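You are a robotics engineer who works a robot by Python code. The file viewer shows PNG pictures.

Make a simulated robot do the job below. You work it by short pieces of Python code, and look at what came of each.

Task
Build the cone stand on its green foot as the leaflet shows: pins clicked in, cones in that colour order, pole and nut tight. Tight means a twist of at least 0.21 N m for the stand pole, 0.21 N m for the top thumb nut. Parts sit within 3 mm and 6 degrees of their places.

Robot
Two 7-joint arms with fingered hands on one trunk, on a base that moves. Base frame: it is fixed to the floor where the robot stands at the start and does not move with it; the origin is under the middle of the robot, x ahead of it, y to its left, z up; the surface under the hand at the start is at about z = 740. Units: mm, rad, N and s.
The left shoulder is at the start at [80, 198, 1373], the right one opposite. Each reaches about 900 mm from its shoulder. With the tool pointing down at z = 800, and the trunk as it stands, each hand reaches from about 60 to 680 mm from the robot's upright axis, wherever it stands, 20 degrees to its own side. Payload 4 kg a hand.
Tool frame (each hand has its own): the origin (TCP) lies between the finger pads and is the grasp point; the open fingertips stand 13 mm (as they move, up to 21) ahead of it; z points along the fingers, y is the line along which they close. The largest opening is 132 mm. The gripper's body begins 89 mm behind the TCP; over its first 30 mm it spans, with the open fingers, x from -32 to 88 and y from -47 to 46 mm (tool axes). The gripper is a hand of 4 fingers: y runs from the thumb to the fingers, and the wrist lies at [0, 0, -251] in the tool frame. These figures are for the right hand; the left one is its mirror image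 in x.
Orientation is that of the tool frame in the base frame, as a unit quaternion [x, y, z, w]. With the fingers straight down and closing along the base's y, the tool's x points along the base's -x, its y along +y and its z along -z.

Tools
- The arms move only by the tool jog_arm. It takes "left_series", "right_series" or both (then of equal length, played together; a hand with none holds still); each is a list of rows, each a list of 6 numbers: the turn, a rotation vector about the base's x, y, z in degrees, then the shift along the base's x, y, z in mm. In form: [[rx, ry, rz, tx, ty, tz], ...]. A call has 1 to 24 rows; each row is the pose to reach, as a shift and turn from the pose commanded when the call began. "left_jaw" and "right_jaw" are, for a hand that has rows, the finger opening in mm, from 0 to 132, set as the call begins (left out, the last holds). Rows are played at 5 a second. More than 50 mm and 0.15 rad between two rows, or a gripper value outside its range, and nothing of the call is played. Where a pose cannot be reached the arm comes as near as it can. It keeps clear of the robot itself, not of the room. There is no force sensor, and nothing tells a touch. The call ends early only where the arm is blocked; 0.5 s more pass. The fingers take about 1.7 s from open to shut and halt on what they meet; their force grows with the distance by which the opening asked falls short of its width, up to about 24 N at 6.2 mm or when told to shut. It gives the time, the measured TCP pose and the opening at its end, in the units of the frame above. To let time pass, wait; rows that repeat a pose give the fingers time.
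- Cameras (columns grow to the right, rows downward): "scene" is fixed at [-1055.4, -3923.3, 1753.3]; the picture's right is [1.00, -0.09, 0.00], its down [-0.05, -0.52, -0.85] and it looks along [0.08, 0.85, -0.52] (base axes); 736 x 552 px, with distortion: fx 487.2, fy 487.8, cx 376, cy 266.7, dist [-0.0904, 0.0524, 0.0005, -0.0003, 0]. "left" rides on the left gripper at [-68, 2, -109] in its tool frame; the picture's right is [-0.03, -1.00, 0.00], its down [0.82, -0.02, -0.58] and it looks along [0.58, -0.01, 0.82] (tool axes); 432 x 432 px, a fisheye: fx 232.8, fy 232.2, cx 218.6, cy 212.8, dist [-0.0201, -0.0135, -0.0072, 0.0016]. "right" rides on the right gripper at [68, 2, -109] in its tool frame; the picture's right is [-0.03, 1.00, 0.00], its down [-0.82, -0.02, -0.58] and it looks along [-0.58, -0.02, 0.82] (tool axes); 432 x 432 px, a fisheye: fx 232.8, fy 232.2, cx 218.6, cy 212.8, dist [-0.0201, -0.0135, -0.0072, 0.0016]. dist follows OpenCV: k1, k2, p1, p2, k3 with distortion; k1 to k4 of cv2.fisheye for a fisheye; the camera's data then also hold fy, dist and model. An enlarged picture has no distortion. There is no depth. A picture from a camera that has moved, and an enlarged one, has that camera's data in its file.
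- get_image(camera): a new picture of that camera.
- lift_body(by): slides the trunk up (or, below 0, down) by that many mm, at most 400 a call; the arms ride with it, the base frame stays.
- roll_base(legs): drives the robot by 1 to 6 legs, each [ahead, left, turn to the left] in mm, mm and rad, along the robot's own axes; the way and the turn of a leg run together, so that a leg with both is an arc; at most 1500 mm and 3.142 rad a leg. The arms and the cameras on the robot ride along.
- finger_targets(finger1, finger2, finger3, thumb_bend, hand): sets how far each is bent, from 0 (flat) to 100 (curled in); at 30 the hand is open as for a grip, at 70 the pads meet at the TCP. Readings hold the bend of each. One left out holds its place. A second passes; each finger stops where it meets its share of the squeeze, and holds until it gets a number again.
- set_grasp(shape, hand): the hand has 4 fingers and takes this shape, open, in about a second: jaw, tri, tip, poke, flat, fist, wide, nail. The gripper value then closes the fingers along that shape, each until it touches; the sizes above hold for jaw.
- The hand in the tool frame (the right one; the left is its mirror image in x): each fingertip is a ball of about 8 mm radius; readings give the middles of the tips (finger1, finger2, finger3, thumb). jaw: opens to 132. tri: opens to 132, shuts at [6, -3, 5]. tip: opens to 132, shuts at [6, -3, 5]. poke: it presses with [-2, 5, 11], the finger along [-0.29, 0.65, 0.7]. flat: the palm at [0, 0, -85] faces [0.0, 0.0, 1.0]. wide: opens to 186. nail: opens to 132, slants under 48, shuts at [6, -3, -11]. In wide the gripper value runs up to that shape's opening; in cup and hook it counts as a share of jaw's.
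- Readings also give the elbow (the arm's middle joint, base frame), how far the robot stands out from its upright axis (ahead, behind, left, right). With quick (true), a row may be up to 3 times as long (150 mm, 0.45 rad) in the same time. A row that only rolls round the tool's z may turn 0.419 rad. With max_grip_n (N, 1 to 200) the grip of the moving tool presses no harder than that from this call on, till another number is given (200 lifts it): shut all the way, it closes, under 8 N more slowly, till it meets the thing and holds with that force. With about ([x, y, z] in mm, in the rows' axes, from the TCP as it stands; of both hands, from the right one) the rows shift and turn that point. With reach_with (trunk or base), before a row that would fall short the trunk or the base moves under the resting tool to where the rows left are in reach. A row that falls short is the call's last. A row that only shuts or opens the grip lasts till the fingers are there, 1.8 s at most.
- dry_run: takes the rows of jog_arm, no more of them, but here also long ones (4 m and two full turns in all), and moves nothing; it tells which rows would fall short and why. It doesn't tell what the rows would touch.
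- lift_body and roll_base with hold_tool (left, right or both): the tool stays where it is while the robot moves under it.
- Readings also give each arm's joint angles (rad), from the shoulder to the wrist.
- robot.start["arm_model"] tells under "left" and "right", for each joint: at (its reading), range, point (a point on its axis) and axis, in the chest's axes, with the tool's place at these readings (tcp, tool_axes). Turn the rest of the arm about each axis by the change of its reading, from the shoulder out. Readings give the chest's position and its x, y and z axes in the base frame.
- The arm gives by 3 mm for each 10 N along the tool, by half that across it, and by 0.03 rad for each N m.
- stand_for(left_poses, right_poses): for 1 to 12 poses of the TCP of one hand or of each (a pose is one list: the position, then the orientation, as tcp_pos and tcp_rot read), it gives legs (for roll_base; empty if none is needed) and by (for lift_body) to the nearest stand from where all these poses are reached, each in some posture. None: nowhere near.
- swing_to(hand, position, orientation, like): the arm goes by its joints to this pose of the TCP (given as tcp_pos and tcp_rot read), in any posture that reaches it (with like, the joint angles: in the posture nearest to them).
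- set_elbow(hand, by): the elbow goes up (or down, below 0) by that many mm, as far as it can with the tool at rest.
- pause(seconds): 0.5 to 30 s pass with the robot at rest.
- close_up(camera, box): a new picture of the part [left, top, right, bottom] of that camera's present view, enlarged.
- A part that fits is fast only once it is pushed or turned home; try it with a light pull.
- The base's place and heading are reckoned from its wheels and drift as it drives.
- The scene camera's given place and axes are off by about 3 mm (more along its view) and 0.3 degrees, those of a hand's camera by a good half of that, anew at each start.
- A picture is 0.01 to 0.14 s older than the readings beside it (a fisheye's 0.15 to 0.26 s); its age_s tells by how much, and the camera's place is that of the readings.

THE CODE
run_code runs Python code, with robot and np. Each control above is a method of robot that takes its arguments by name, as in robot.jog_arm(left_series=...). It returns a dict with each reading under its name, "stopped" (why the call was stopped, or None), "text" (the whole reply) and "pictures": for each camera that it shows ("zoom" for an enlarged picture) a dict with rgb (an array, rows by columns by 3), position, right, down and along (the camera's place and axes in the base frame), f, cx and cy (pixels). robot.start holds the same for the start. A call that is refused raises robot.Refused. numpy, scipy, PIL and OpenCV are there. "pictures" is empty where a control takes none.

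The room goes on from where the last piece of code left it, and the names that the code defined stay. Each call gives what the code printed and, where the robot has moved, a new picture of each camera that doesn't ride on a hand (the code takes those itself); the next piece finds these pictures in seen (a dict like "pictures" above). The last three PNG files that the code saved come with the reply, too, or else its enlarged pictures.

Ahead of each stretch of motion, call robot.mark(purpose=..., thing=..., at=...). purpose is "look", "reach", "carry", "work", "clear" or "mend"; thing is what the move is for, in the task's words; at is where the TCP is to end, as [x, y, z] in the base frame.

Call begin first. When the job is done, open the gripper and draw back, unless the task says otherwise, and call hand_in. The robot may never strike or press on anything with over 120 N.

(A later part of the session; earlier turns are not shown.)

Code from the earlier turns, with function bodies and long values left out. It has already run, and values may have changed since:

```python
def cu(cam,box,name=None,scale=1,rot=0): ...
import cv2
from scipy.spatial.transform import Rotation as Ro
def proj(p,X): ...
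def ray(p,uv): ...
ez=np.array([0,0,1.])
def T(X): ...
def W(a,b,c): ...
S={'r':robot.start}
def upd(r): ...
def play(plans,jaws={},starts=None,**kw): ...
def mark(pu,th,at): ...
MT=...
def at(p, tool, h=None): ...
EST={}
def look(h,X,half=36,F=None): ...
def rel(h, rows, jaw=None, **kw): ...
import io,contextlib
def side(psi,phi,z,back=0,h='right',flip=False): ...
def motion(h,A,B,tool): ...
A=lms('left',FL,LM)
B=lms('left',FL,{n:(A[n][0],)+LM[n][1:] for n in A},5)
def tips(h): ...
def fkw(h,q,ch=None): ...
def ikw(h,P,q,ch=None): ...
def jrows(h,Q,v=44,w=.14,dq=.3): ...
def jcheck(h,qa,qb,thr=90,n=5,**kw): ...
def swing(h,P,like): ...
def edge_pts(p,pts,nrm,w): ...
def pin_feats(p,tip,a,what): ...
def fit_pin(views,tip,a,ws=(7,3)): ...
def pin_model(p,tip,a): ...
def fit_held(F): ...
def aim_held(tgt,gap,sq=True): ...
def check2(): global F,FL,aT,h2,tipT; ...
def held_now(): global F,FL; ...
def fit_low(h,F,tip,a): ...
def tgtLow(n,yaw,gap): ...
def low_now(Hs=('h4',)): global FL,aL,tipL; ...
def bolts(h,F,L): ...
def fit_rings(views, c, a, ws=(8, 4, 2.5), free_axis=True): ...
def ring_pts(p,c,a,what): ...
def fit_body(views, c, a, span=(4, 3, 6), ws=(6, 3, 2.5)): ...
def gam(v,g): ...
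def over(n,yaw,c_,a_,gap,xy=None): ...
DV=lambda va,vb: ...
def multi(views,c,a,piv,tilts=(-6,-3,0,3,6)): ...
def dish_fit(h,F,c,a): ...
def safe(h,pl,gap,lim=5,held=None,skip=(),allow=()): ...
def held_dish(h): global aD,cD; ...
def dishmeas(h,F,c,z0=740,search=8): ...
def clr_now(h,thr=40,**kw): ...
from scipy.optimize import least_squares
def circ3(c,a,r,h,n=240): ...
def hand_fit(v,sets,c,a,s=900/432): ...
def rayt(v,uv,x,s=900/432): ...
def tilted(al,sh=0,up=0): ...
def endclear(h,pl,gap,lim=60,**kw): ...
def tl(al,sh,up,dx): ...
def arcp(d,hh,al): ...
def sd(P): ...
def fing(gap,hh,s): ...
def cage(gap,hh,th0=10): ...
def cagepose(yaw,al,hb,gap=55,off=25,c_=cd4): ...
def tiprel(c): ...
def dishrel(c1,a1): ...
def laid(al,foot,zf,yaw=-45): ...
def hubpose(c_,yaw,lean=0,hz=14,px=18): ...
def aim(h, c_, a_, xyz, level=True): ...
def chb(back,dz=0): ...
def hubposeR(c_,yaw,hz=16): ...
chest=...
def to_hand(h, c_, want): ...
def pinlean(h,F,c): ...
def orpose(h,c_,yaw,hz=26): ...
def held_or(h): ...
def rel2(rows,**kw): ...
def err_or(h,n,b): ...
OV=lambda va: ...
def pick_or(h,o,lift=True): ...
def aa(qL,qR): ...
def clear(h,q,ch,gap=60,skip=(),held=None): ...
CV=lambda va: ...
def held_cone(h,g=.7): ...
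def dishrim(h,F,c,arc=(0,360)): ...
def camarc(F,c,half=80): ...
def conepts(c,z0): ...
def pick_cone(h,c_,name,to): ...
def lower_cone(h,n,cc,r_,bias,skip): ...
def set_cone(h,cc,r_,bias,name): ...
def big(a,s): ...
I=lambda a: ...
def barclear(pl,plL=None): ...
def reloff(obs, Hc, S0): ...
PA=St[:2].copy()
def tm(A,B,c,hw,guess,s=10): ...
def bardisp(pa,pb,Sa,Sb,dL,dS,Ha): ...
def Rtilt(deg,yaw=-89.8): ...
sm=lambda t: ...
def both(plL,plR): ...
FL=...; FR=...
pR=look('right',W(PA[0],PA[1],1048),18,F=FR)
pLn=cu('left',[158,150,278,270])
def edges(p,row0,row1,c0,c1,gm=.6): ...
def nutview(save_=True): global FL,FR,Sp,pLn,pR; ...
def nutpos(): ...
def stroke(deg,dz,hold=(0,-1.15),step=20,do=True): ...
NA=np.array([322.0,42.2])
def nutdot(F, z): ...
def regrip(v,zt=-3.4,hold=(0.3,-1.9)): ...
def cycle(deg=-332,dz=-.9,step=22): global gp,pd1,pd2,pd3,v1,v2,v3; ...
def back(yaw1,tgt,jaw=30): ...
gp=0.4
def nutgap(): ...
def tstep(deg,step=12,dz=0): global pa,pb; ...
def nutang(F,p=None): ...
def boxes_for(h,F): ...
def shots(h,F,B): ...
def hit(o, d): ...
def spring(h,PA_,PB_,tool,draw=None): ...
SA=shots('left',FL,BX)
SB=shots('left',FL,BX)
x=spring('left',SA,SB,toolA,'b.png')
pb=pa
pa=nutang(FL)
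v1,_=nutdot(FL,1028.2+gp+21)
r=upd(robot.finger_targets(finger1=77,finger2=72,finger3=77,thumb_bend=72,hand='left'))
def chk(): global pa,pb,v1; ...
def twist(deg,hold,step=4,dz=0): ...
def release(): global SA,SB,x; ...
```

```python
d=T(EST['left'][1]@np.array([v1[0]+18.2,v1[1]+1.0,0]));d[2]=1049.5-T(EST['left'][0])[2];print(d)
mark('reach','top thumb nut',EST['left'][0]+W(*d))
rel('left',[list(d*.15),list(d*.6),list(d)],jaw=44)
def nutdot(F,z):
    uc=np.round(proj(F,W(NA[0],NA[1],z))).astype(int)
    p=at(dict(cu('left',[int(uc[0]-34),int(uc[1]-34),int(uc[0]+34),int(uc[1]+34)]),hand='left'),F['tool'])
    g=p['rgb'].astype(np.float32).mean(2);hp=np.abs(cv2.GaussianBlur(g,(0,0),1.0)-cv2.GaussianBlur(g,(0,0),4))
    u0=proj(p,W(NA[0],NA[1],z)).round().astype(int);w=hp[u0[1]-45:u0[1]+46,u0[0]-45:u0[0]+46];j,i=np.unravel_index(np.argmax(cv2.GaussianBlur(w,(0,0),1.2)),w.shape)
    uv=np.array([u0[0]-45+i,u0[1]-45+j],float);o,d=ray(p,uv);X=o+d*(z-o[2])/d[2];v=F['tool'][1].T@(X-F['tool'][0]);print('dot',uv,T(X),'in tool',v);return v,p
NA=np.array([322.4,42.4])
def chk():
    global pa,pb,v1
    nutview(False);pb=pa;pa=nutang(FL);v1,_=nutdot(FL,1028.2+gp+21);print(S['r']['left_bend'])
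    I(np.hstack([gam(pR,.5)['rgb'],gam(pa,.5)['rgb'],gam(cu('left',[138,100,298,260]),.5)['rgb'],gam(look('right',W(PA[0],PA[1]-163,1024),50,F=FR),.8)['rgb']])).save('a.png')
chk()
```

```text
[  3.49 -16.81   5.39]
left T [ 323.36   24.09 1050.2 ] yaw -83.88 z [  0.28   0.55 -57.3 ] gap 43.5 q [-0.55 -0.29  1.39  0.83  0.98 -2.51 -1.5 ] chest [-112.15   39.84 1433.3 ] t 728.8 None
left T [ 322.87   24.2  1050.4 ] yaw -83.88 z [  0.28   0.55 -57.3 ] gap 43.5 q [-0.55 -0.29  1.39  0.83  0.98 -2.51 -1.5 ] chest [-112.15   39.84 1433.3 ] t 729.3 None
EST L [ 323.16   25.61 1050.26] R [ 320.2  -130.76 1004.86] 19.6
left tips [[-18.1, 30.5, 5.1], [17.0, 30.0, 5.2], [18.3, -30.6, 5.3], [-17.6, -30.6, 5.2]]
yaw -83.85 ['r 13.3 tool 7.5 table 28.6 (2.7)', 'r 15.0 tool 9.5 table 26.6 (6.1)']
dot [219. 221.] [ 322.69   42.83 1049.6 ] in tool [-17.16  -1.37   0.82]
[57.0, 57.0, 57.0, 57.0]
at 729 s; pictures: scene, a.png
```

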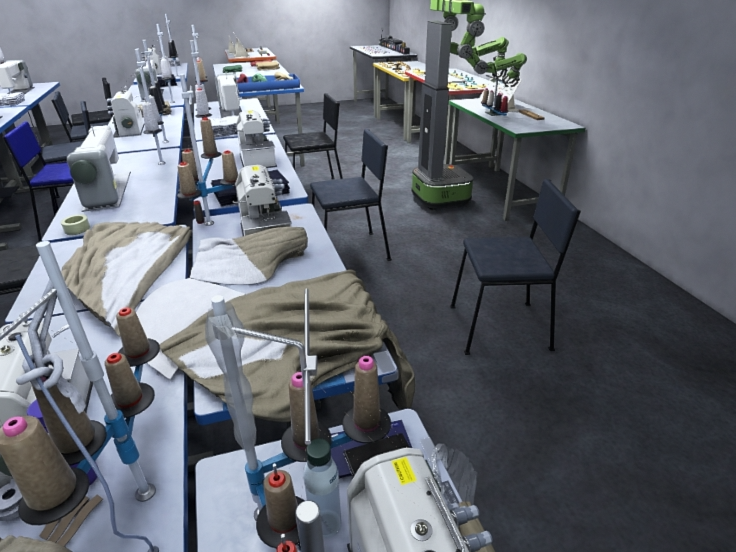

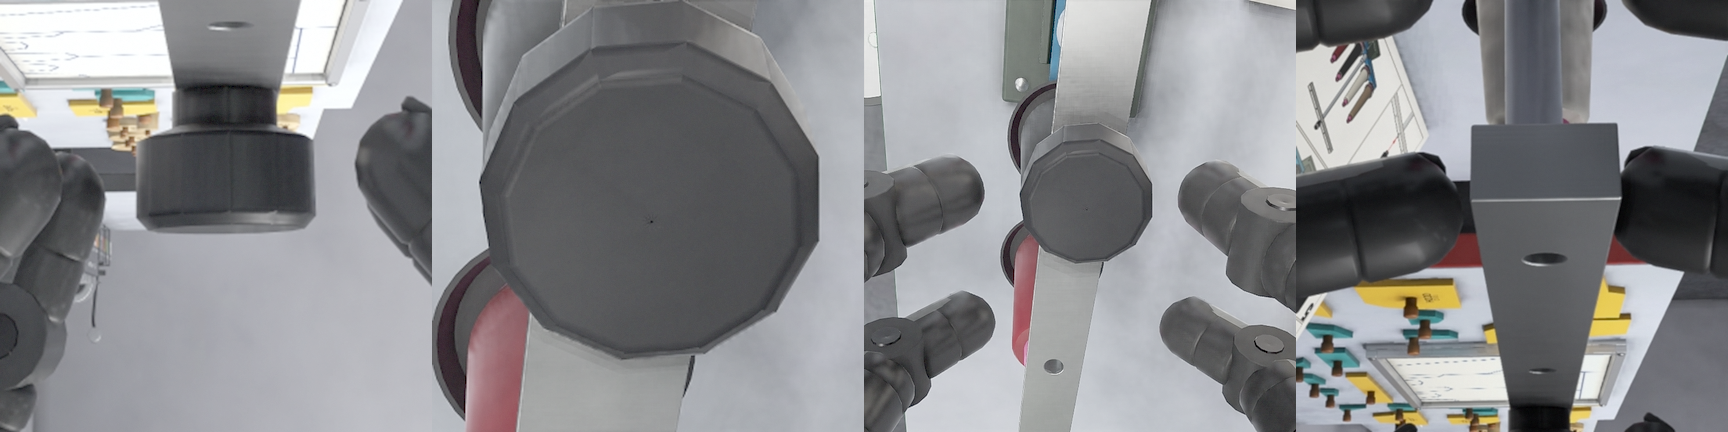

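```python
mark('work','top thumb nut',EST['left'][0])
r=upd(robot.finger_targets(finger1=80,thumb_bend=80,hand='left'));print(r['text'].split('time:')[0],r['left_bend'],r['left_fingertips'])
chk()
```

```text
[62.0, 57.0, 57.0, 64.0] [[-18.0, 21.9, 4.4], [17.0, 30.0, 5.2], [18.3, -30.6, 5.3], [-19.2, -15.8, 3.9]]
left T [ 326.27   25.17 1050.4 ] yaw -84.04 z [  0.35   0.47 -57.3 ] gap 23.7 q [-0.55 -0.29  1.39  0.83  0.98 -2.5  -1.51] chest [-109.44   40.04 1433.4 ] t 731.0 None
EST L [ 326.85   26.12 1050.72] R [ 322.11 -130.47 1005.21] 19.5
left tips [[-17.7, 21.2, 3.7], [17.0, 30.0, 5.2], [18.3, -30.6, 5.3], [-19.2, -15.8, 3.9]]
yaw -83.96 ['r 13.4 tool 7.0 table 29.0 (2.8)', 'r 15.1 tool 9.0 table 27.0 (5.1)']
dot [223. 226.] [ 322.98   42.28 1049.6 ] in tool [-16.47   2.15   1.23]
[62.0, 57.0, 57.0, 64.0]
at 731 s; pictures: scene, a.png
```

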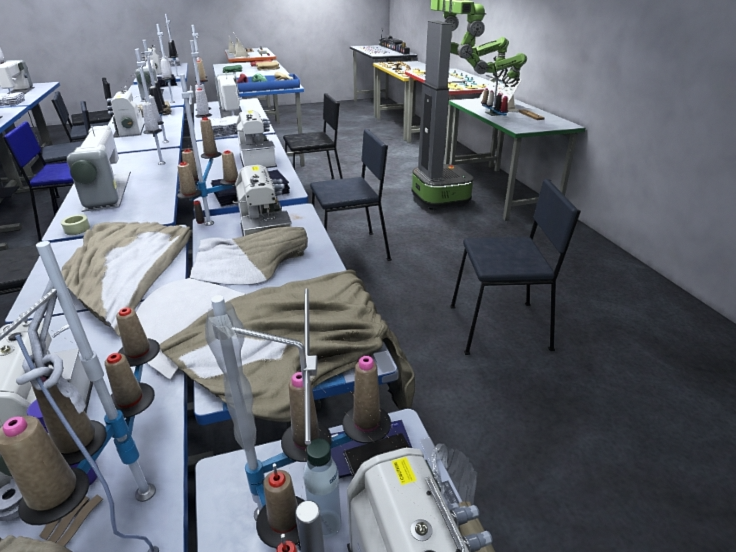

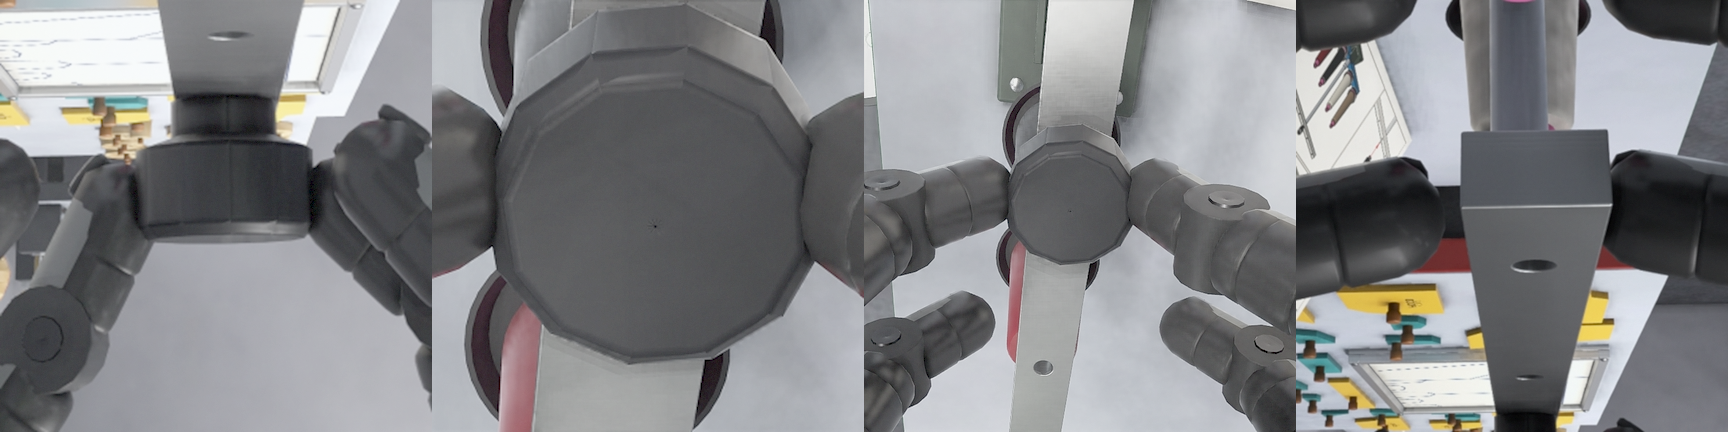

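```python
twist(-24,(-17.2,-0.5));chk();tips('right')
```

```text
left T [ 320.62   28.3  1049.3 ] yaw -107.79 z [  0.19   0.37 -57.3 ] gap 21.3 q [-0.55 -0.29  1.33  0.92  1.02 -2.57 -1.88] chest [-109.27   41.23 1432.4 ] t 732.5 None
left T [ 320.62   28.3  1049.3 ] yaw -107.79 z [  0.28   0.43 -57.3 ] gap 21.3 q [-0.55 -0.29  1.34  0.92  1.02 -2.57 -1.88] chest [-109.41   41.06 1432.3 ] t 733.0 None
EST L [ 321.27   29.41 1049.62] R [ 322.49 -130.33 1005.04] 19.5
left tips [[-18.3, 21.3, 4.4], [17.0, 30.0, 5.2], [18.3, -30.6, 5.3], [-20.2, -15.1, 4.4]]
yaw -107.83 ['r 12.8 tool 15.5 table 26.7 (2.6)', 'r 15.1 tool 15.5 table 26.7 (7.2)']
dot [222. 221.] [ 322.57   42.29 1049.6 ] in tool [-12.66   2.71   0.11]
[62.0, 57.0, 57.0, 64.0]
right tips [[17.8, 17.7, -10.7], [-17.9, 18.6, -10.9], [-18.1, -18.1, -11.1], [19.2, -17.3, -10.8]]
at 733 s; pictures: scene, a.png
```

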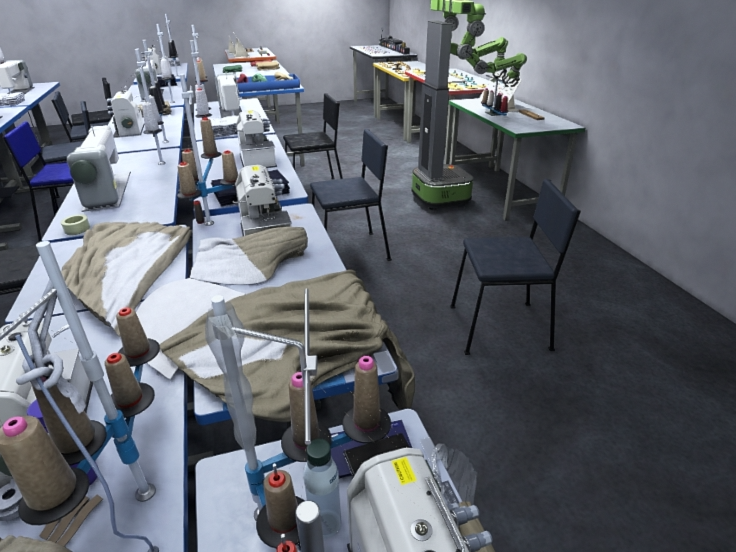

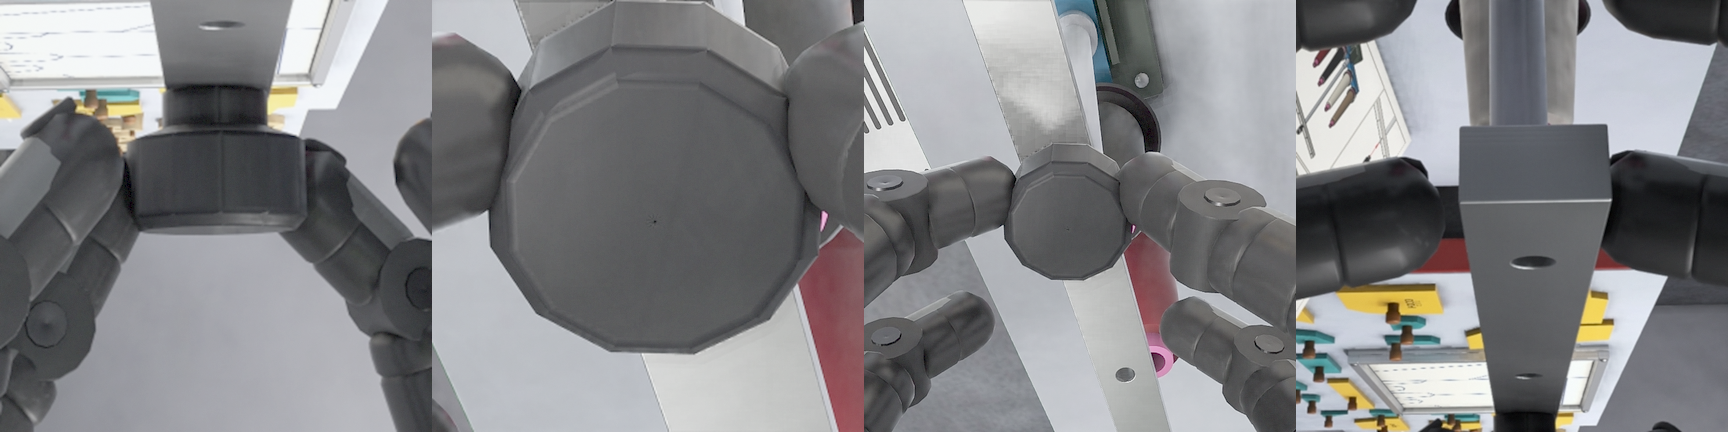

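```python
def release(**ft):
    global SA,SB,xl,xr
    BX=boxes_for('left',FL);SA=shots('left',FL,BX);toolA=FL['tool'];RA=shots('right',FR,BX);toolR=FR['tool']
    with contextlib.redirect_stdout(io.StringIO()): va,_=nutdot(FL,1028.2+gp+21)
    mark('clear','top thumb nut',EST['left'][0])
    upd(robot.finger_targets(**ft,hand='left'))
    chk();SB=shots('left',FL,BX);RB=shots('right',FR,BX)
    xl=spring('left',SA,SB,toolA,'b.png');xr=spring('right',RA,RB,toolR,'c.png')
    dp=xl[:3]-(xr[:3]+np.cross(xr[3:]/1000,toolA[0]-toolR[0]));dw=xl[3:]-xr[3:]
    Fo=dp*np.array([6.67,6.67,3.33]);rr=-toolA[1]@np.array([va[0],va[1]+1,0])
    print('arm gave',T(dp),'turn',T(dw),'force on nut',T(Fo));print('twist at TCP %.3f, about the nut %.3f'%(-dw[2]/30,-(dw[2]/30+np.cross(rr,Fo)[2]/1000)))
release(finger1=57,thumb_bend=57)
```

```text
left T [ 316.7   25.5 1050.2] yaw -108.20 z [  0.3    0.17 -57.3 ] gap 47.7 q [-0.56 -0.29  1.33  0.92  1.03 -2.56 -1.88] chest [-111.15   39.71 1432.5 ] t 734.6 None
EST L [ 317.51   25.93 1050.67] R [ 321.44 -130.03 1005.27] 19.5
left tips [[-18.0, 32.4, 4.8], [17.0, 30.0, 5.2], [18.3, -30.6, 5.3], [-19.2, -31.2, 5.1]]
yaw -108.11 ['r 12.8 tool 15.5 table 26.4 (2.5)', 'r 15.2 tool 15.5 table 26.4 (7.9)']
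dot [223. 222.] [ 322.98   42.58 1049.6 ] in tool [-17.52  -0.02   1.16]
[56.0, 57.0, 57.0, 55.0]
56 points, median res 0.27 mrad; shift [-3.77 -3.7   0.89] turn mrad [-2.98  1.14 -4.49] +- [0.28 0.17 0.17]
15 points, median res 0.15 mrad; shift [-1.29 -2.07  0.9 ] turn mrad [ 1.13 -1.01 -0.43] +- [0.75 0.51 0.14]
arm gave [-2.51 -1.58 -0.18] turn [-4.11  2.15 -4.06] force on nut [-16.74 -10.53  -0.61]
twist at TCP 0.135, about the nut 0.352
at 735 s; pictures: scene, a.png, b.png, c.png
```

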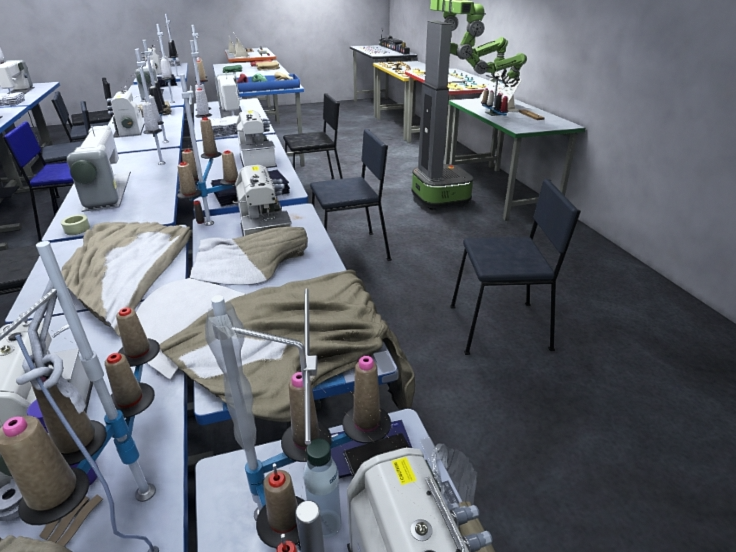

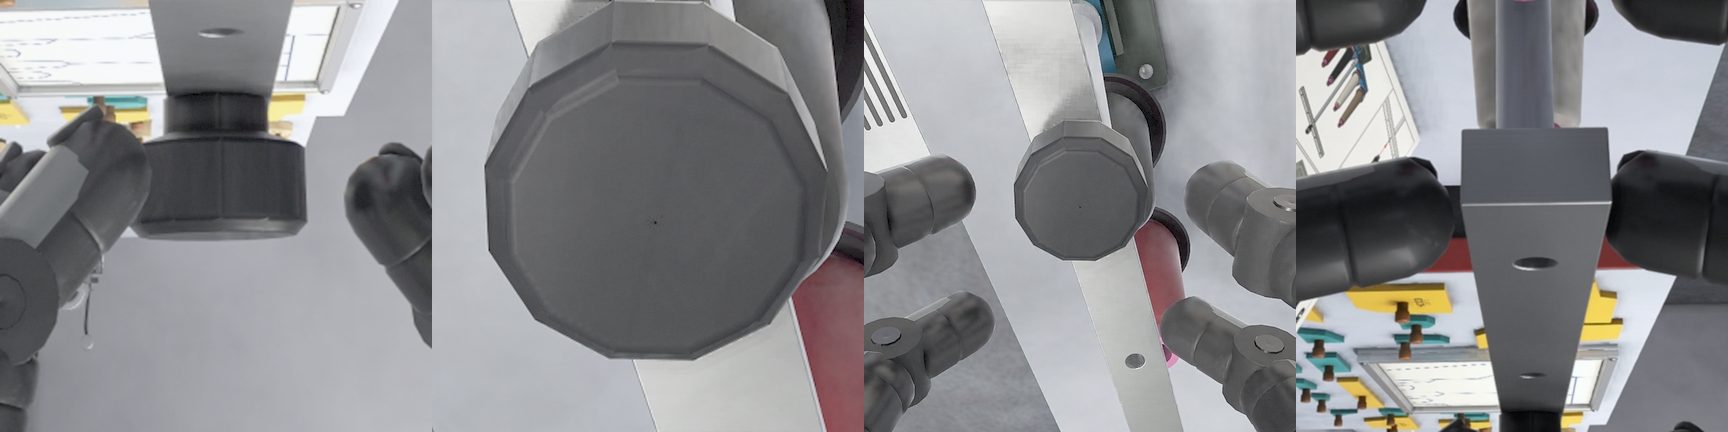

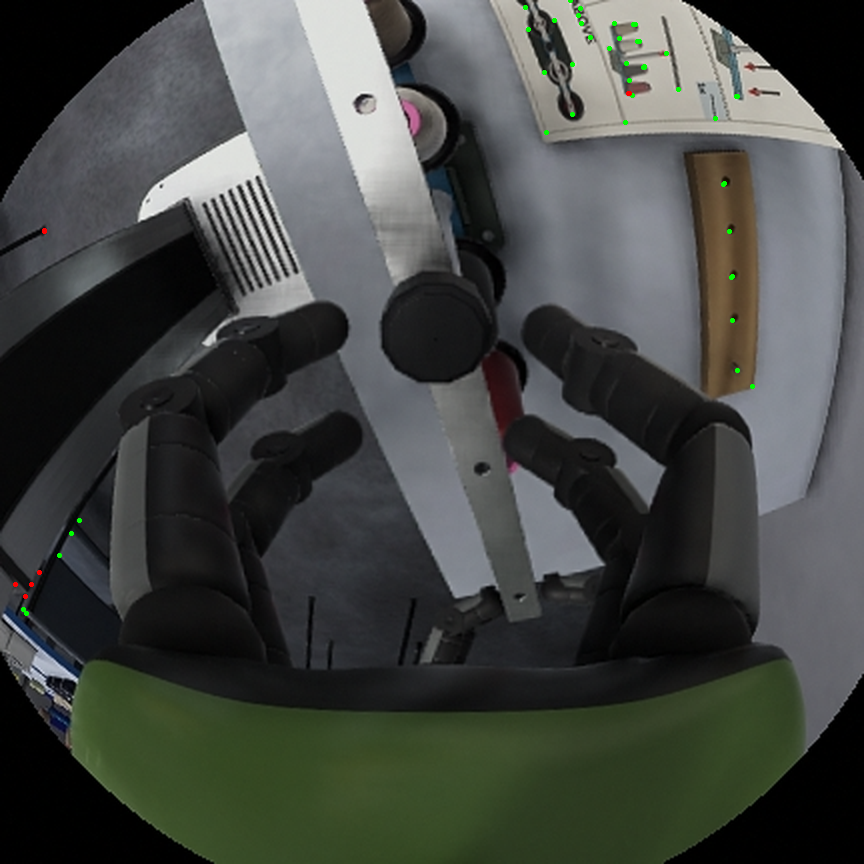

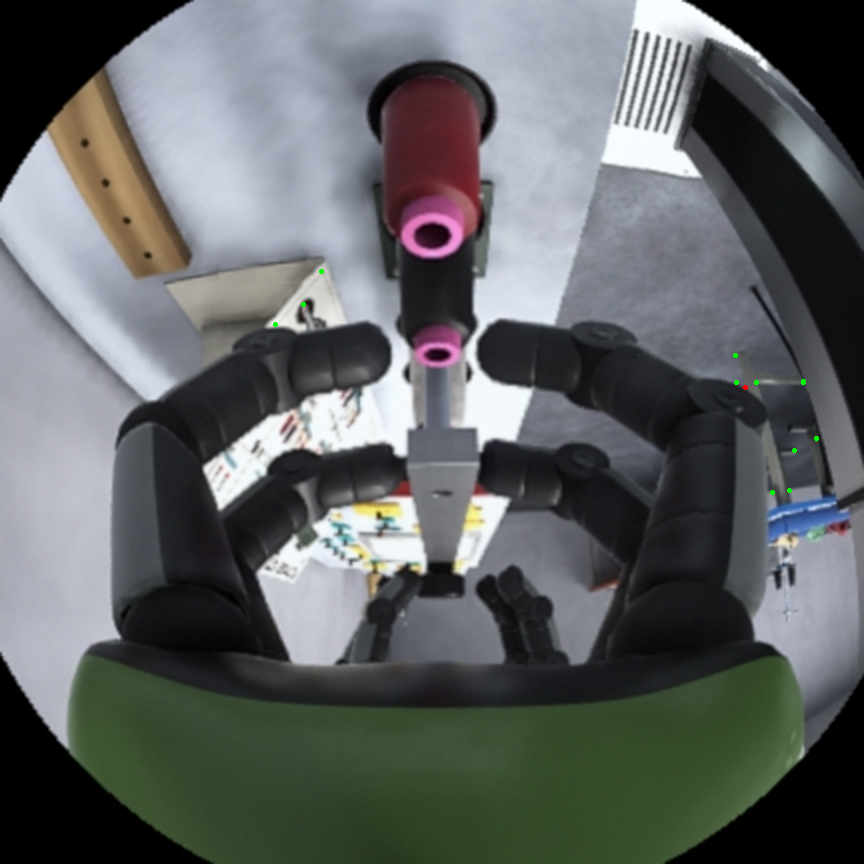

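```python
print(list(A.keys()),list(B.keys()))
def pnp(D,g):
    def res(v):
        M=Ro.from_rotvec(v[3:]/1000).as_matrix()@g[1];o=g[0]+v[:3]+M@MT['left'][0]
        return np.concatenate([(lambda d:d/np.linalg.norm(d))(M.T@(W(*A[n][0])-o))-D[n][1] for n in A])*1000
    s_=least_squares(res,np.zeros(6),loss='soft_l1',f_scale=.5);return g[0]+s_.x[:3],Ro.from_rotvec(s_.x[3:]/1000).as_matrix()@g[1],np.abs(s_.fun).max()
try:
    g=side(45,52,808,1,'left');ta=pnp(A,g);print(T(ta[0]),T(ta[1][:,2]),T(ta[1][:,1]),ta[2]);motion('left',A,B,ta[:2])
except Exception as e: print(repr(e))
print(robot.start['arm_model']['left']['slides']);print(robot.start['text'][:1500])
```

```text
['h1', 'h2', 'or1', 'd1', 'd2', 'g5', 's'] ['h1', 'h2', 'or1', 'd1', 'd2', 'g5', 's']
[323.69  45.01 810.71] [-0.53 -0.55 -0.64] [ 0.72 -0.69 -0.  ] 1.6847356842930594e-09
shift [-1.74  0.1  -0.46] turn mrad (table axes) [-29.04  18.67 -19.57] res [1.31 0.2  0.24 0.18 0.46 0.24 0.55]
[False, False, False, False, False, False, False]
time: 0.0
left_tcp_pos: [415.1, 329.9, 965.0]
left_tcp_rot: [0.0, 1.0, 0.0, 0.0]
left_finger_gap: 131.8
left_shape: jaw
left_bend: [30.0, 30.0, 30.0, 30.0]
left_fingertips: [[-17.6, 74.4, 5.1], [18.2, 74.6, 5.4], [17.8, -73.8, 5.2], [-17.8, -74.1, 5.4]]
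left_joint angles: [0.375, -0.552, 1.379, 1.103, 0.986, -2.503, 2.182]
left_elbow: [134.2, 218.3, 1146.0]
right_tcp_pos: [383.9, -59.7, 1034.8]
right_tcp_rot: [-0.001, 1.0, 0.0, -0.001]
right_finger_gap: 131.7
right_shape: jaw
right_bend: [30.0, 30.0, 30.0, 30.0]
right_fingertips: [[17.8, 73.4, 6.1], [-18.4, 74.1, 5.1], [-17.7, -74.7, 4.6], [18.3, -73.5, 5.0]]
right_joint angles: [-0.426, -0.714, 1.641, 1.134, 1.847, 2.861, 0.702]
right_elbow: [121.6, -178.1, 1172.1]
trunk travel left (down, up): [-783.0, 57.0]
robot x, y, heading: [0.3, 3.4, 0.002]
stands out: [509.0, 275.0, 413.0, 317.0]
chest position: [1.4, 0.6, 1373.3]
chest axes: [[1.0, 0.0, -0.0013], [0.0, 1.0, -0.0005], [0.0013, 0.0005, 1.0]]
at 735 s; pictures: none, as the robot has not moved
```

```python
Mt=EST['left'][1]
d=T(Mt@np.array([v1[0]+19.3,0,0]));d[2]=-0.8
mark('work','top thumb nut',EST['left'][0]+W(*d))
rel('left',[list(d)])
r=upd(robot.finger_targets(finger1=80,thumb_bend=80,hand='left'))
chk();vA=v1.copy();tA=np.array(S['r']['left_fingertips'])
d=T(Mt@np.array([0,-8.,0]))
rel('left',[list(d*.35),list(d*.7),list(d)])
chk();tB=np.array(S['r']['left_fingertips'])
print('tip distance',np.linalg.norm(tA[0]-tA[3]),np.linalg.norm(tB[0]-tB[3]),'nut in tool',vA,v1)
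```

```text
left T [ 317.12   22.84 1047.8 ] yaw -108.20 z [  0.3    0.17 -57.3 ] gap 47.7 q [-0.56 -0.29  1.33  0.92  1.02 -2.56 -1.88] chest [-111.81   40.89 1432.5 ] t 735.0 None
left T [ 320.42   22.91 1048.1 ] yaw -108.28 z [  0.36   0.07 -57.3 ] gap 23.4 q [-0.56 -0.29  1.33  0.93  1.02 -2.56 -1.88] chest [-109.38   39.82 1433.2 ] t 736.8 None
EST L [ 320.2    23.3  1048.01] R [ 322.01 -130.47 1004.48] 19.7
left tips [[-17.9, 22.4, 4.5], [17.0, 30.0, 5.2], [18.3, -30.6, 5.3], [-17.8, -15.8, 5.1]]
yaw -108.32 ['r 12.7 tool 15.5 table 26.2 (2.6)', 'r 15.0 tool 15.0 table 26.7 (6.7)']
dot [231. 227.] [ 323.2    42.18 1049.6 ] in tool [-18.88   3.07  -1.53]
[61.0, 57.0, 57.0, 65.0]
left T [ 322.88   21.12 1047.3 ] yaw -108.12 z [  0.09   0.31 -57.3 ] gap 23.2 q [-0.56 -0.26  1.31  0.9   1.02 -2.55 -1.89] chest [-112.39   39.69 1433.4 ] t 737.7 None
left T [ 323.15   20.96 1047.3 ] yaw -108.12 z [  0.2    0.11 -57.3 ] gap 23.2 q [-0.56 -0.26  1.31  0.9   1.02 -2.55 -1.89] chest [-112.37   39.79 1433.4 ] t 738.2 None
EST L [ 323.8    21.72 1048.  ] R [ 322.19 -130.33 1004.5 ] 19.4
left tips [[-18.1, 27.1, 4.0], [17.0, 30.0, 5.2], [18.3, -30.6, 5.3], [-17.6, -12.2, 3.9]]
yaw -108.05 ['r 12.7 tool 16.0 table 26.0 (2.9)', 'r 15.0 tool 15.0 table 27.0 (7.0)']
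dot [226. 235.] [ 322.69   41.77 1049.6 ] in tool [-18.73   7.26  -1.53]
[59.0, 57.0, 57.0, 66.0]
tip distance 38.204842624986696 39.303307748839664 nut in tool [-18.88   3.07  -1.53] [-18.73   7.26  -1.53]
at 738 s; pictures: scene, a.png
```

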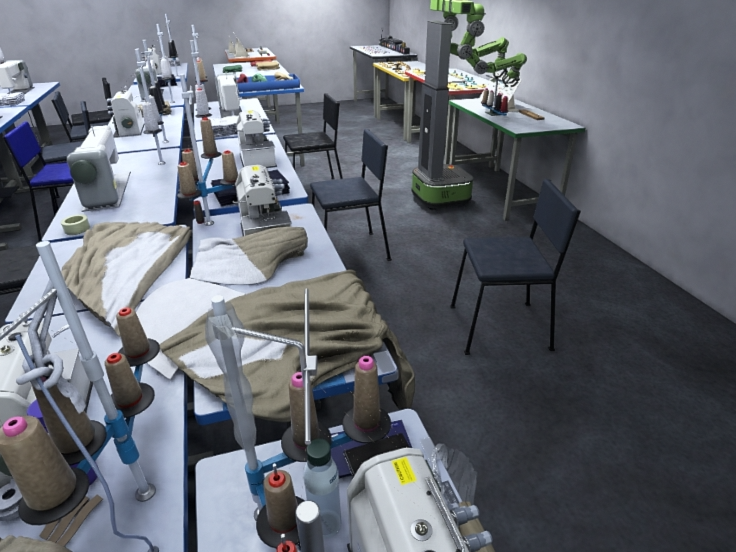

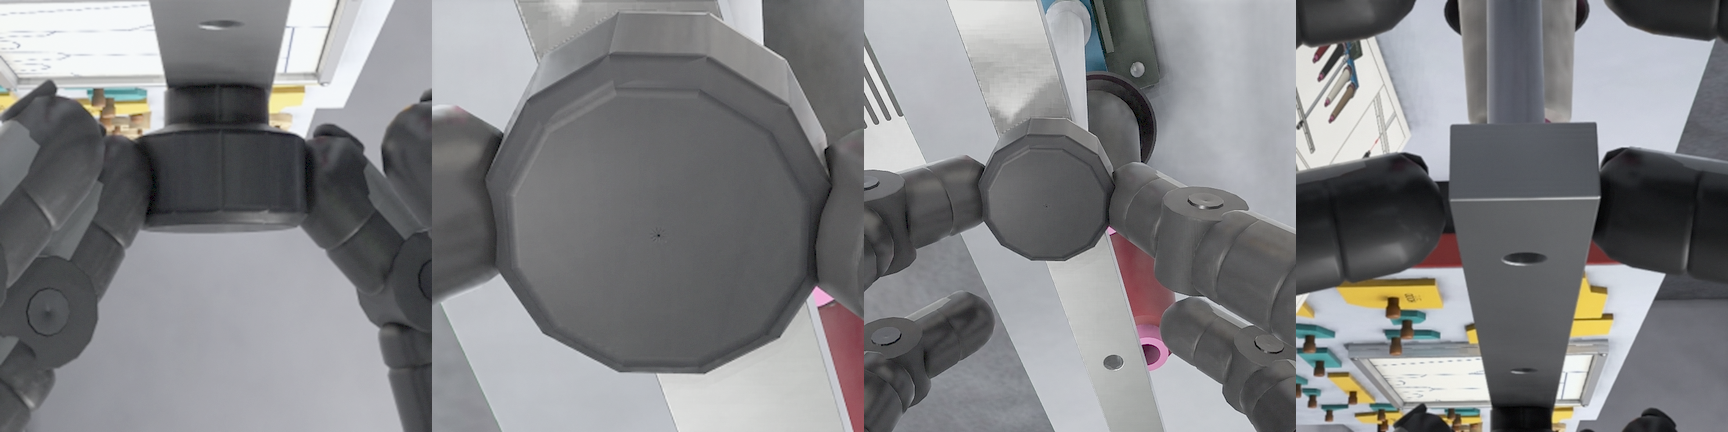

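```python
d=T(Mt@np.array([0,8.,0]))
rel('left',[list(d*.35),list(d*.7),list(d),list(d)],jaw=0)
rel('left',[[0,0,0]],jaw=0)
chk();tC=np.array(S['r']['left_fingertips'])
print('tip distance',np.linalg.norm(tC[0]-tC[3]),'nut in tool',v1)
```

```text
left T [ 317.06   23.47 1049.6 ] yaw -108.28 z [  0.4    0.23 -57.3 ] gap 19.9 q [-0.56 -0.29  1.34  0.92  1.03 -2.56 -1.87] chest [-112.08   38.8  1433.4 ] t 739.5 None
left T [ 316.12   23.38 1049.5 ] yaw -108.36 z [  0.24   0.27 -57.3 ] gap 14.8 q [-0.56 -0.29  1.34  0.92  1.03 -2.56 -1.88] chest [-110.96   39.67 1432.8 ] t 740.4 None
left T [ 315.92   23.43 1049.4 ] yaw -108.44 z [  0.24   0.27 -57.3 ] gap 14.8 q [-0.56 -0.3   1.34  0.92  1.02 -2.56 -1.88] chest [-110.77   40.04 1432.8 ] t 740.9 None
EST L [ 317.63   23.51 1049.52] R [ 322.05 -131.4  1004.89] 19.6
left tips [[-17.5, 19.4, 2.5], [18.3, 4.2, 3.2], [17.7, -6.3, 3.3], [-18.7, -16.8, 4.8]]
yaw -108.32 ['r 13.4 tool 13.5 table 28.2 (2.9)', 'r 15.0 tool 14.5 table 27.2 (5.5)']
dot [223. 225.] [ 322.7    42.37 1049.6 ] in tool [-19.5    1.12   0.  ]
[63.0, 72.0, 71.0, 64.0]
tip distance 36.29283675878754 nut in tool [-19.5    1.12   0.  ]
at 741 s; pictures: scene, a.png
```

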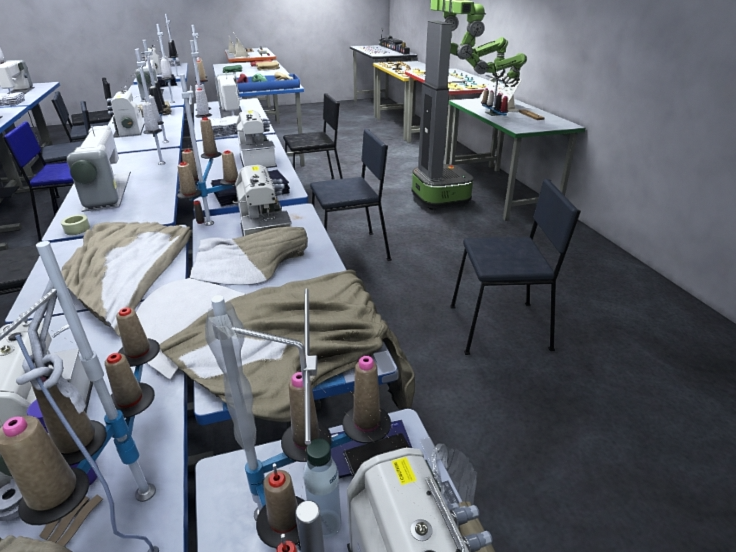

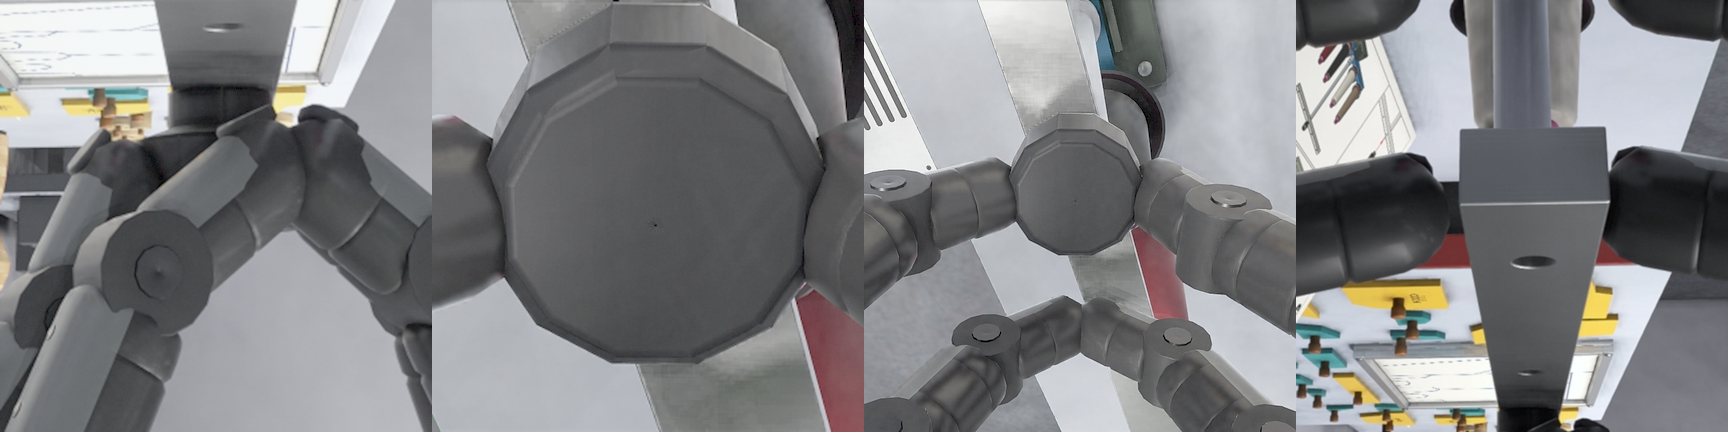

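```python
twist(-22,(-19.2,0.5),step=5.5);chk();tC=np.array(S['r']['left_fingertips']);print('tip distance',np.linalg.norm(tC[0]-tC[3]));tips('right')
```

```text
left T [ 311.45   26.29 1048.9 ] yaw -129.51 z [  0.33   0.11 -57.3 ] gap 14.7 q [-0.56 -0.32  1.33  0.97  1.05 -2.59 -2.22] chest [-111.44   39.78 1432.9 ] t 742.2 None
left T [ 311.57   26.37 1048.9 ] yaw -129.51 z [  0.29   0.22 -57.3 ] gap 14.7 q [-0.56 -0.32  1.33  0.97  1.05 -2.59 -2.22] chest [-111.32   39.86 1432.8 ] t 742.7 None
EST L [ 311.37   26.54 1049.17] R [ 321.64 -131.41 1004.89] 19.7
left tips [[-17.5, 19.4, 2.5], [18.3, 4.2, 3.2], [17.7, -6.3, 3.3], [-21.8, -17.4, 5.3]]
yaw -129.42 ['r 12.8 tool 1.5 table 19.1 (2.9)', 'r 15.0 tool 25.5 table 25.1 (7.1)']
dot [223. 224.] [ 322.71   42.02 1049.6 ] in tool [-19.16   1.07  -0.32]
[63.0, 72.0, 71.0, 64.0]
tip distance 37.1560223920699
right tips [[17.8, 17.7, -10.7], [-18.0, 19.1, -10.9], [-18.1, -18.1, -11.1], [19.2, -17.3, -10.8]]
at 743 s; pictures: scene, a.png
```

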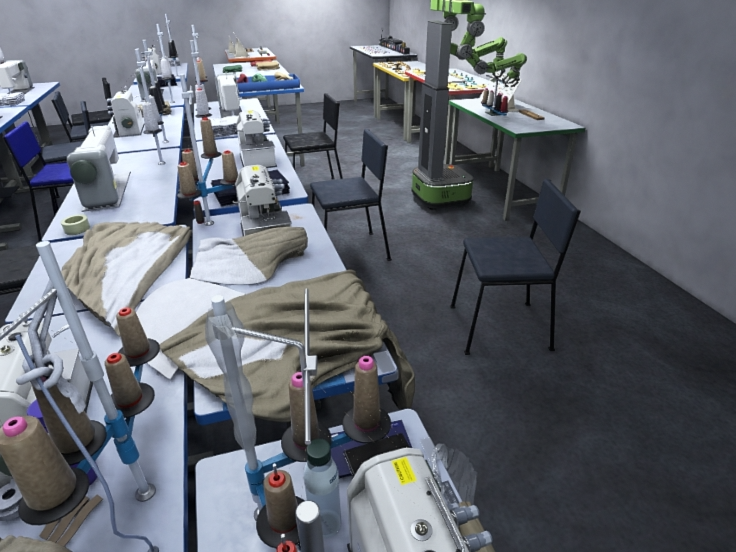

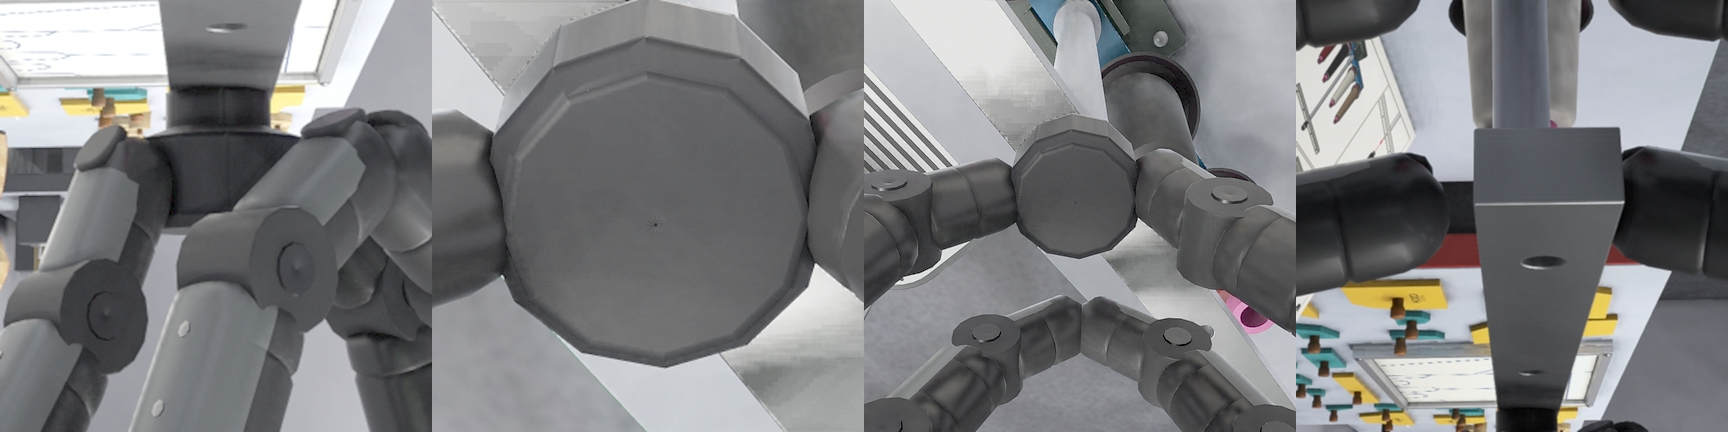

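```python
release(finger1=56,finger2=56,finger3=56,thumb_bend=56)
```

```text
left T [ 309.78   26.16 1049.1 ] yaw -130.08 z [  0.11   0.4  -57.3 ] gap 47.3 q [-0.56 -0.32  1.33  0.96  1.05 -2.59 -2.23] chest [-112.15   39.84 1433.  ] t 744.5 None
EST L [ 310.59   26.92 1049.03] R [ 321.32 -130.05 1005.4 ] 20.0
left tips [[-18.3, 31.1, 5.1], [17.7, 31.5, 4.4], [17.7, -31.2, 4.8], [-17.8, -30.7, 4.9]]
yaw -130.04 ['r 12.7 tool 24.0 table 26.0 (2.7)', 'r 15.1 tool 23.5 table 26.5 (8.4)']
dot [233. 227.] [ 323.38   41.71 1049.6 ] in tool [-19.56  -0.27  -0.46]
[56.0, 56.0, 56.0, 56.0]
72 points, median res 0.16 mrad; shift [-1.61  0.37 -0.48] turn mrad [  1.01   3.65 -12.01] +- [0.13 0.05 0.05]
18 points, median res 0.18 mrad; shift [ 0.66  1.71 -0.44] turn mrad [-1.5   1.4  -0.37] +- [0.73 0.5  0.14]
arm gave [-2.4  -1.41  0.19] turn [  2.51   2.25 -11.64] force on nut [-16.    -9.39   0.63]
twist at TCP 0.388, about the nut 0.546
at 744 s; pictures: scene, a.png, b.png, c.png
```

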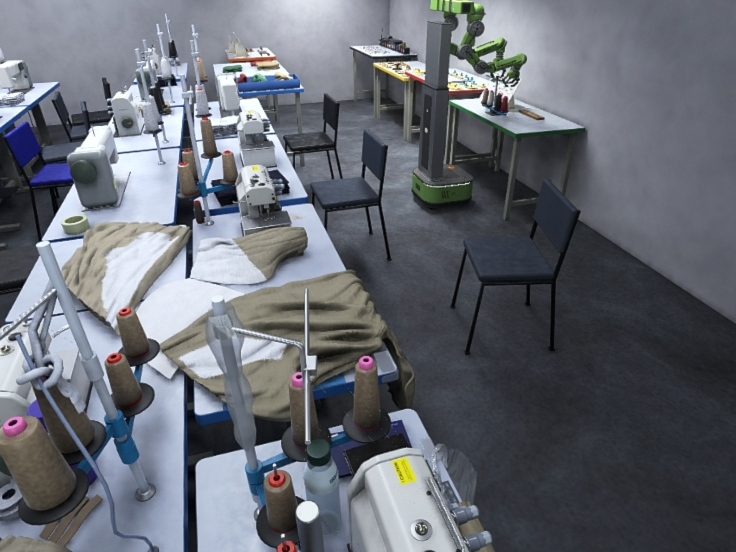

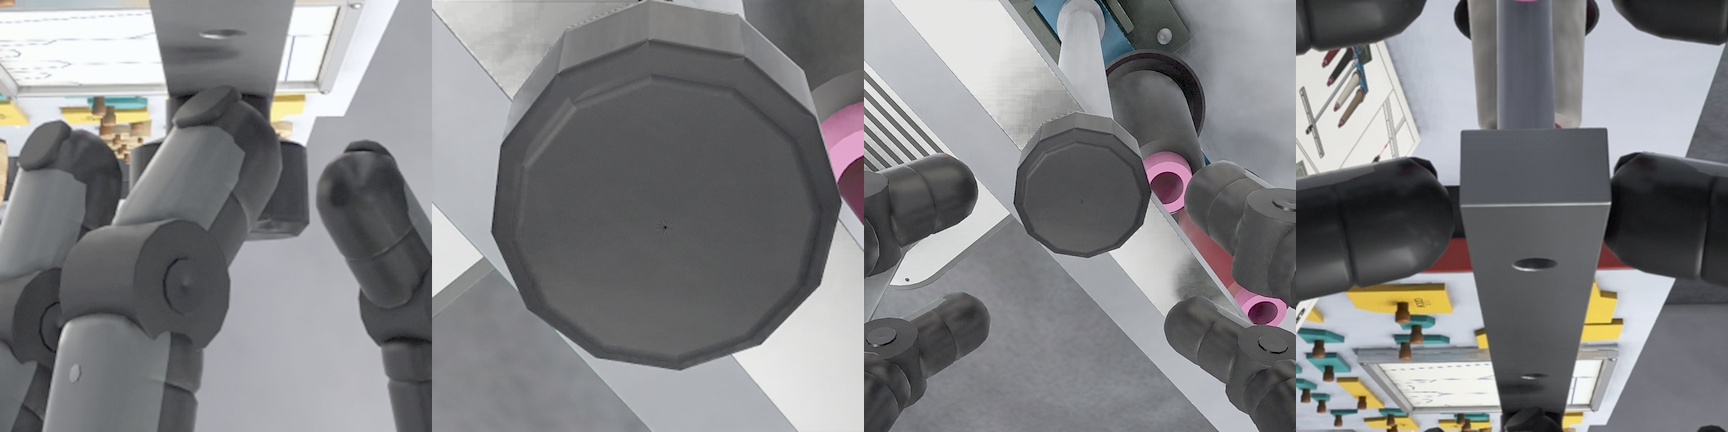

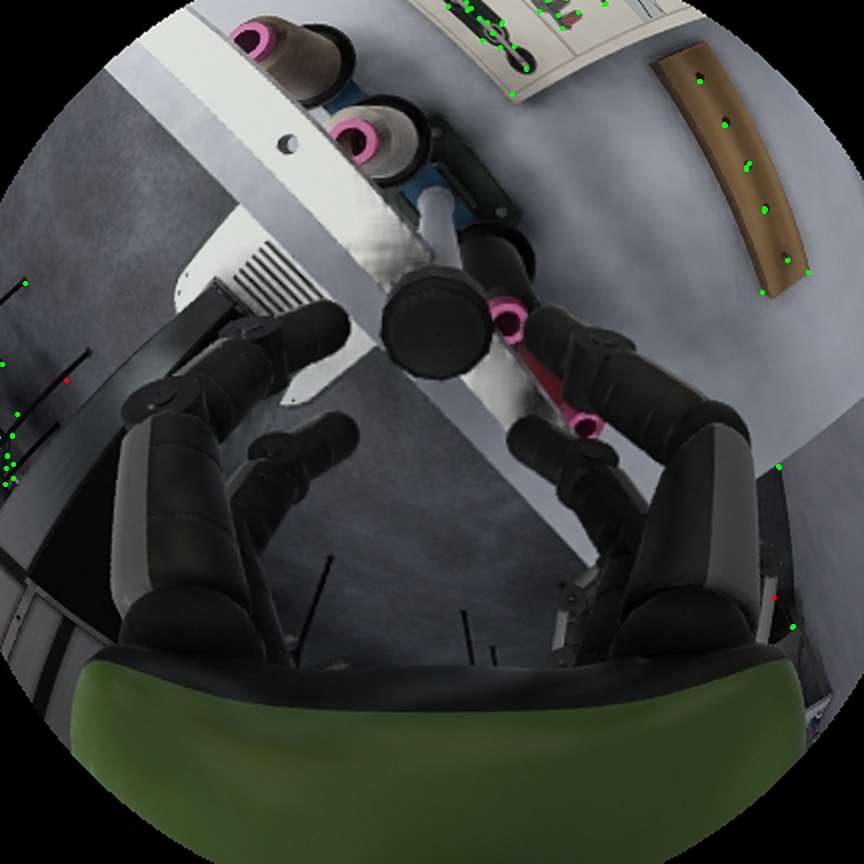

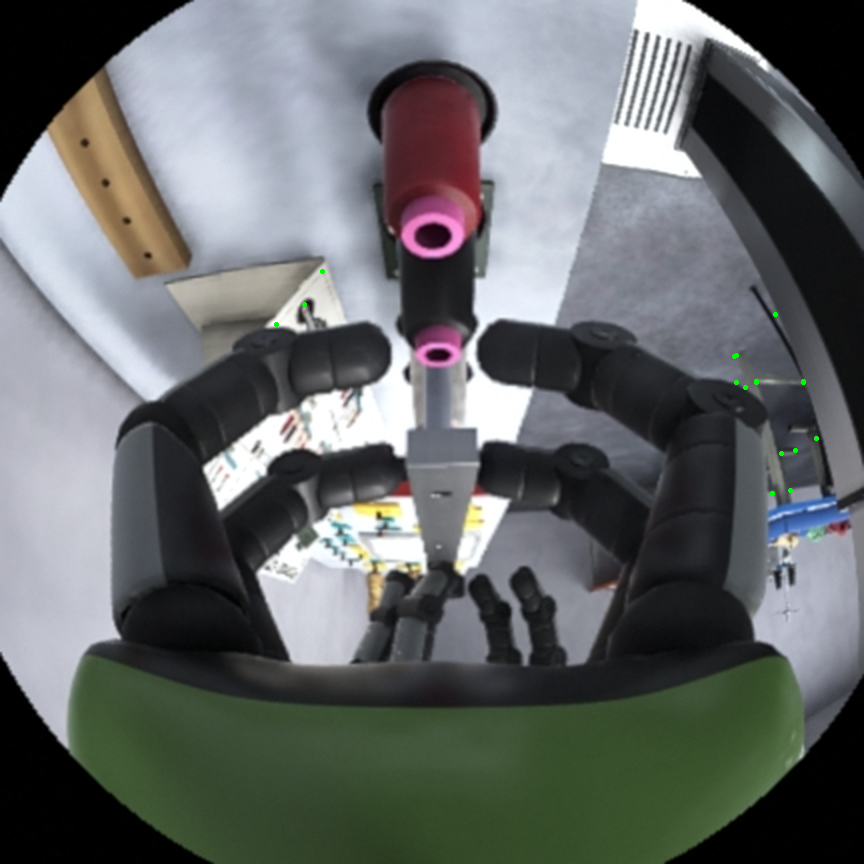

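```python
def barend():
    p=at(dict(cu('right',[180,190,260,270]),hand='right'),FR['tool']);return p
E0=barend()
mark('work','top thumb nut',EST['left'][0])
d=T(EST['left'][1]@np.array([v1[0]+19.0,v1[1]-.6,0]));print(d)
rel2({'left':[[0,0,0]],'right':[[0,0,0]]},left_jaw=0,right_jaw=30)
if S['r']['left_fingertips'][1][1]>8: rel('left',[[0,0,0]],jaw=0)
chk();tC=np.array(S['r']['left_fingertips']);print('tip distance',np.linalg.norm(tC[0]-tC[3]));E1=barend()
twist(-18,(-19.2,0.3),step=4.5);chk();tC=np.array(S['r']['left_fingertips']);print('tip distance',np.linalg.norm(tC[0]-tC[3]));E2=barend()
I(np.hstack([E0['rgb'],E1['rgb'],E2['rgb']])).save('b.png')
```

```text
[ 1.03 -0.14  0.  ]
left T [ 309.56   26.11 1049.6 ] yaw -130.08 z [  0.11   0.4  -57.3 ] gap 17.4 q [-0.56 -0.32  1.33  0.96  1.05 -2.6  -2.23] chest [-112.15   39.84 1433.  ] t 746.3 None
left T [ 309.49   25.82 1048.8 ] yaw -129.92 z [  0.11   0.4  -57.3 ] gap 17.9 q [-0.56 -0.32  1.33  0.96  1.05 -2.59 -2.23] chest [-111.66   39.73 1432.5 ] t 746.8 None
EST L [ 310.34   26.56 1048.67] R [ 321.39 -130.17 1005.21] 27.4
left tips [[-17.5, 18.4, 5.7], [17.5, 5.0, 3.4], [17.8, -4.5, 2.8], [-17.9, -20.0, 4.0]]
yaw -129.93 ['r 12.6 tool 25.5 table 24.6 (2.9)', 'r 15.0 tool 23.5 table 26.6 (7.7)']
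dot [237. 222.] [ 323.75   41.65 1049.6 ] in tool [-20.18  -0.59  -0.84]
[64.0, 72.0, 72.0, 62.0]
tip distance 38.439693026870025
left T [ 302.67   29.63 1048.2 ] yaw -147.42 z [  0.    0.  -57.3] gap 17.0 q [-0.56 -0.33  1.29  1.03  1.1  -2.64 -2.49] chest [-115.19   37.76 1432.7 ] t 748.0 None
left T [ 302.79   29.7  1048.2 ] yaw -147.42 z [ -0.02   0.11 -57.3 ] gap 17.0 q [-0.56 -0.33  1.29  1.03  1.1  -2.64 -2.49] chest [-114.85   37.89 1432.7 ] t 748.5 None
EST L [ 302.81   30.01 1047.49] R [ 319.23 -131.4  1004.61] 27.4
left tips [[-18.3, 17.5, 4.7], [17.9, 5.1, 2.9], [17.8, -4.5, 2.8], [-19.4, -19.2, 4.3]]
yaw -147.33 ['r 12.4 tool 7.5 table 25.2 (3.2)', 'r 14.9 tool 7.5 table 25.2 (6.3)']
dot [221. 217.] [ 323.44   42.28 1049.6 ] in tool [-23.99  -0.79  -2.08]
[65.0, 72.0, 72.0, 62.0]
tip distance 36.71866010627294
at 748 s; pictures: scene, a.png, b.png
```

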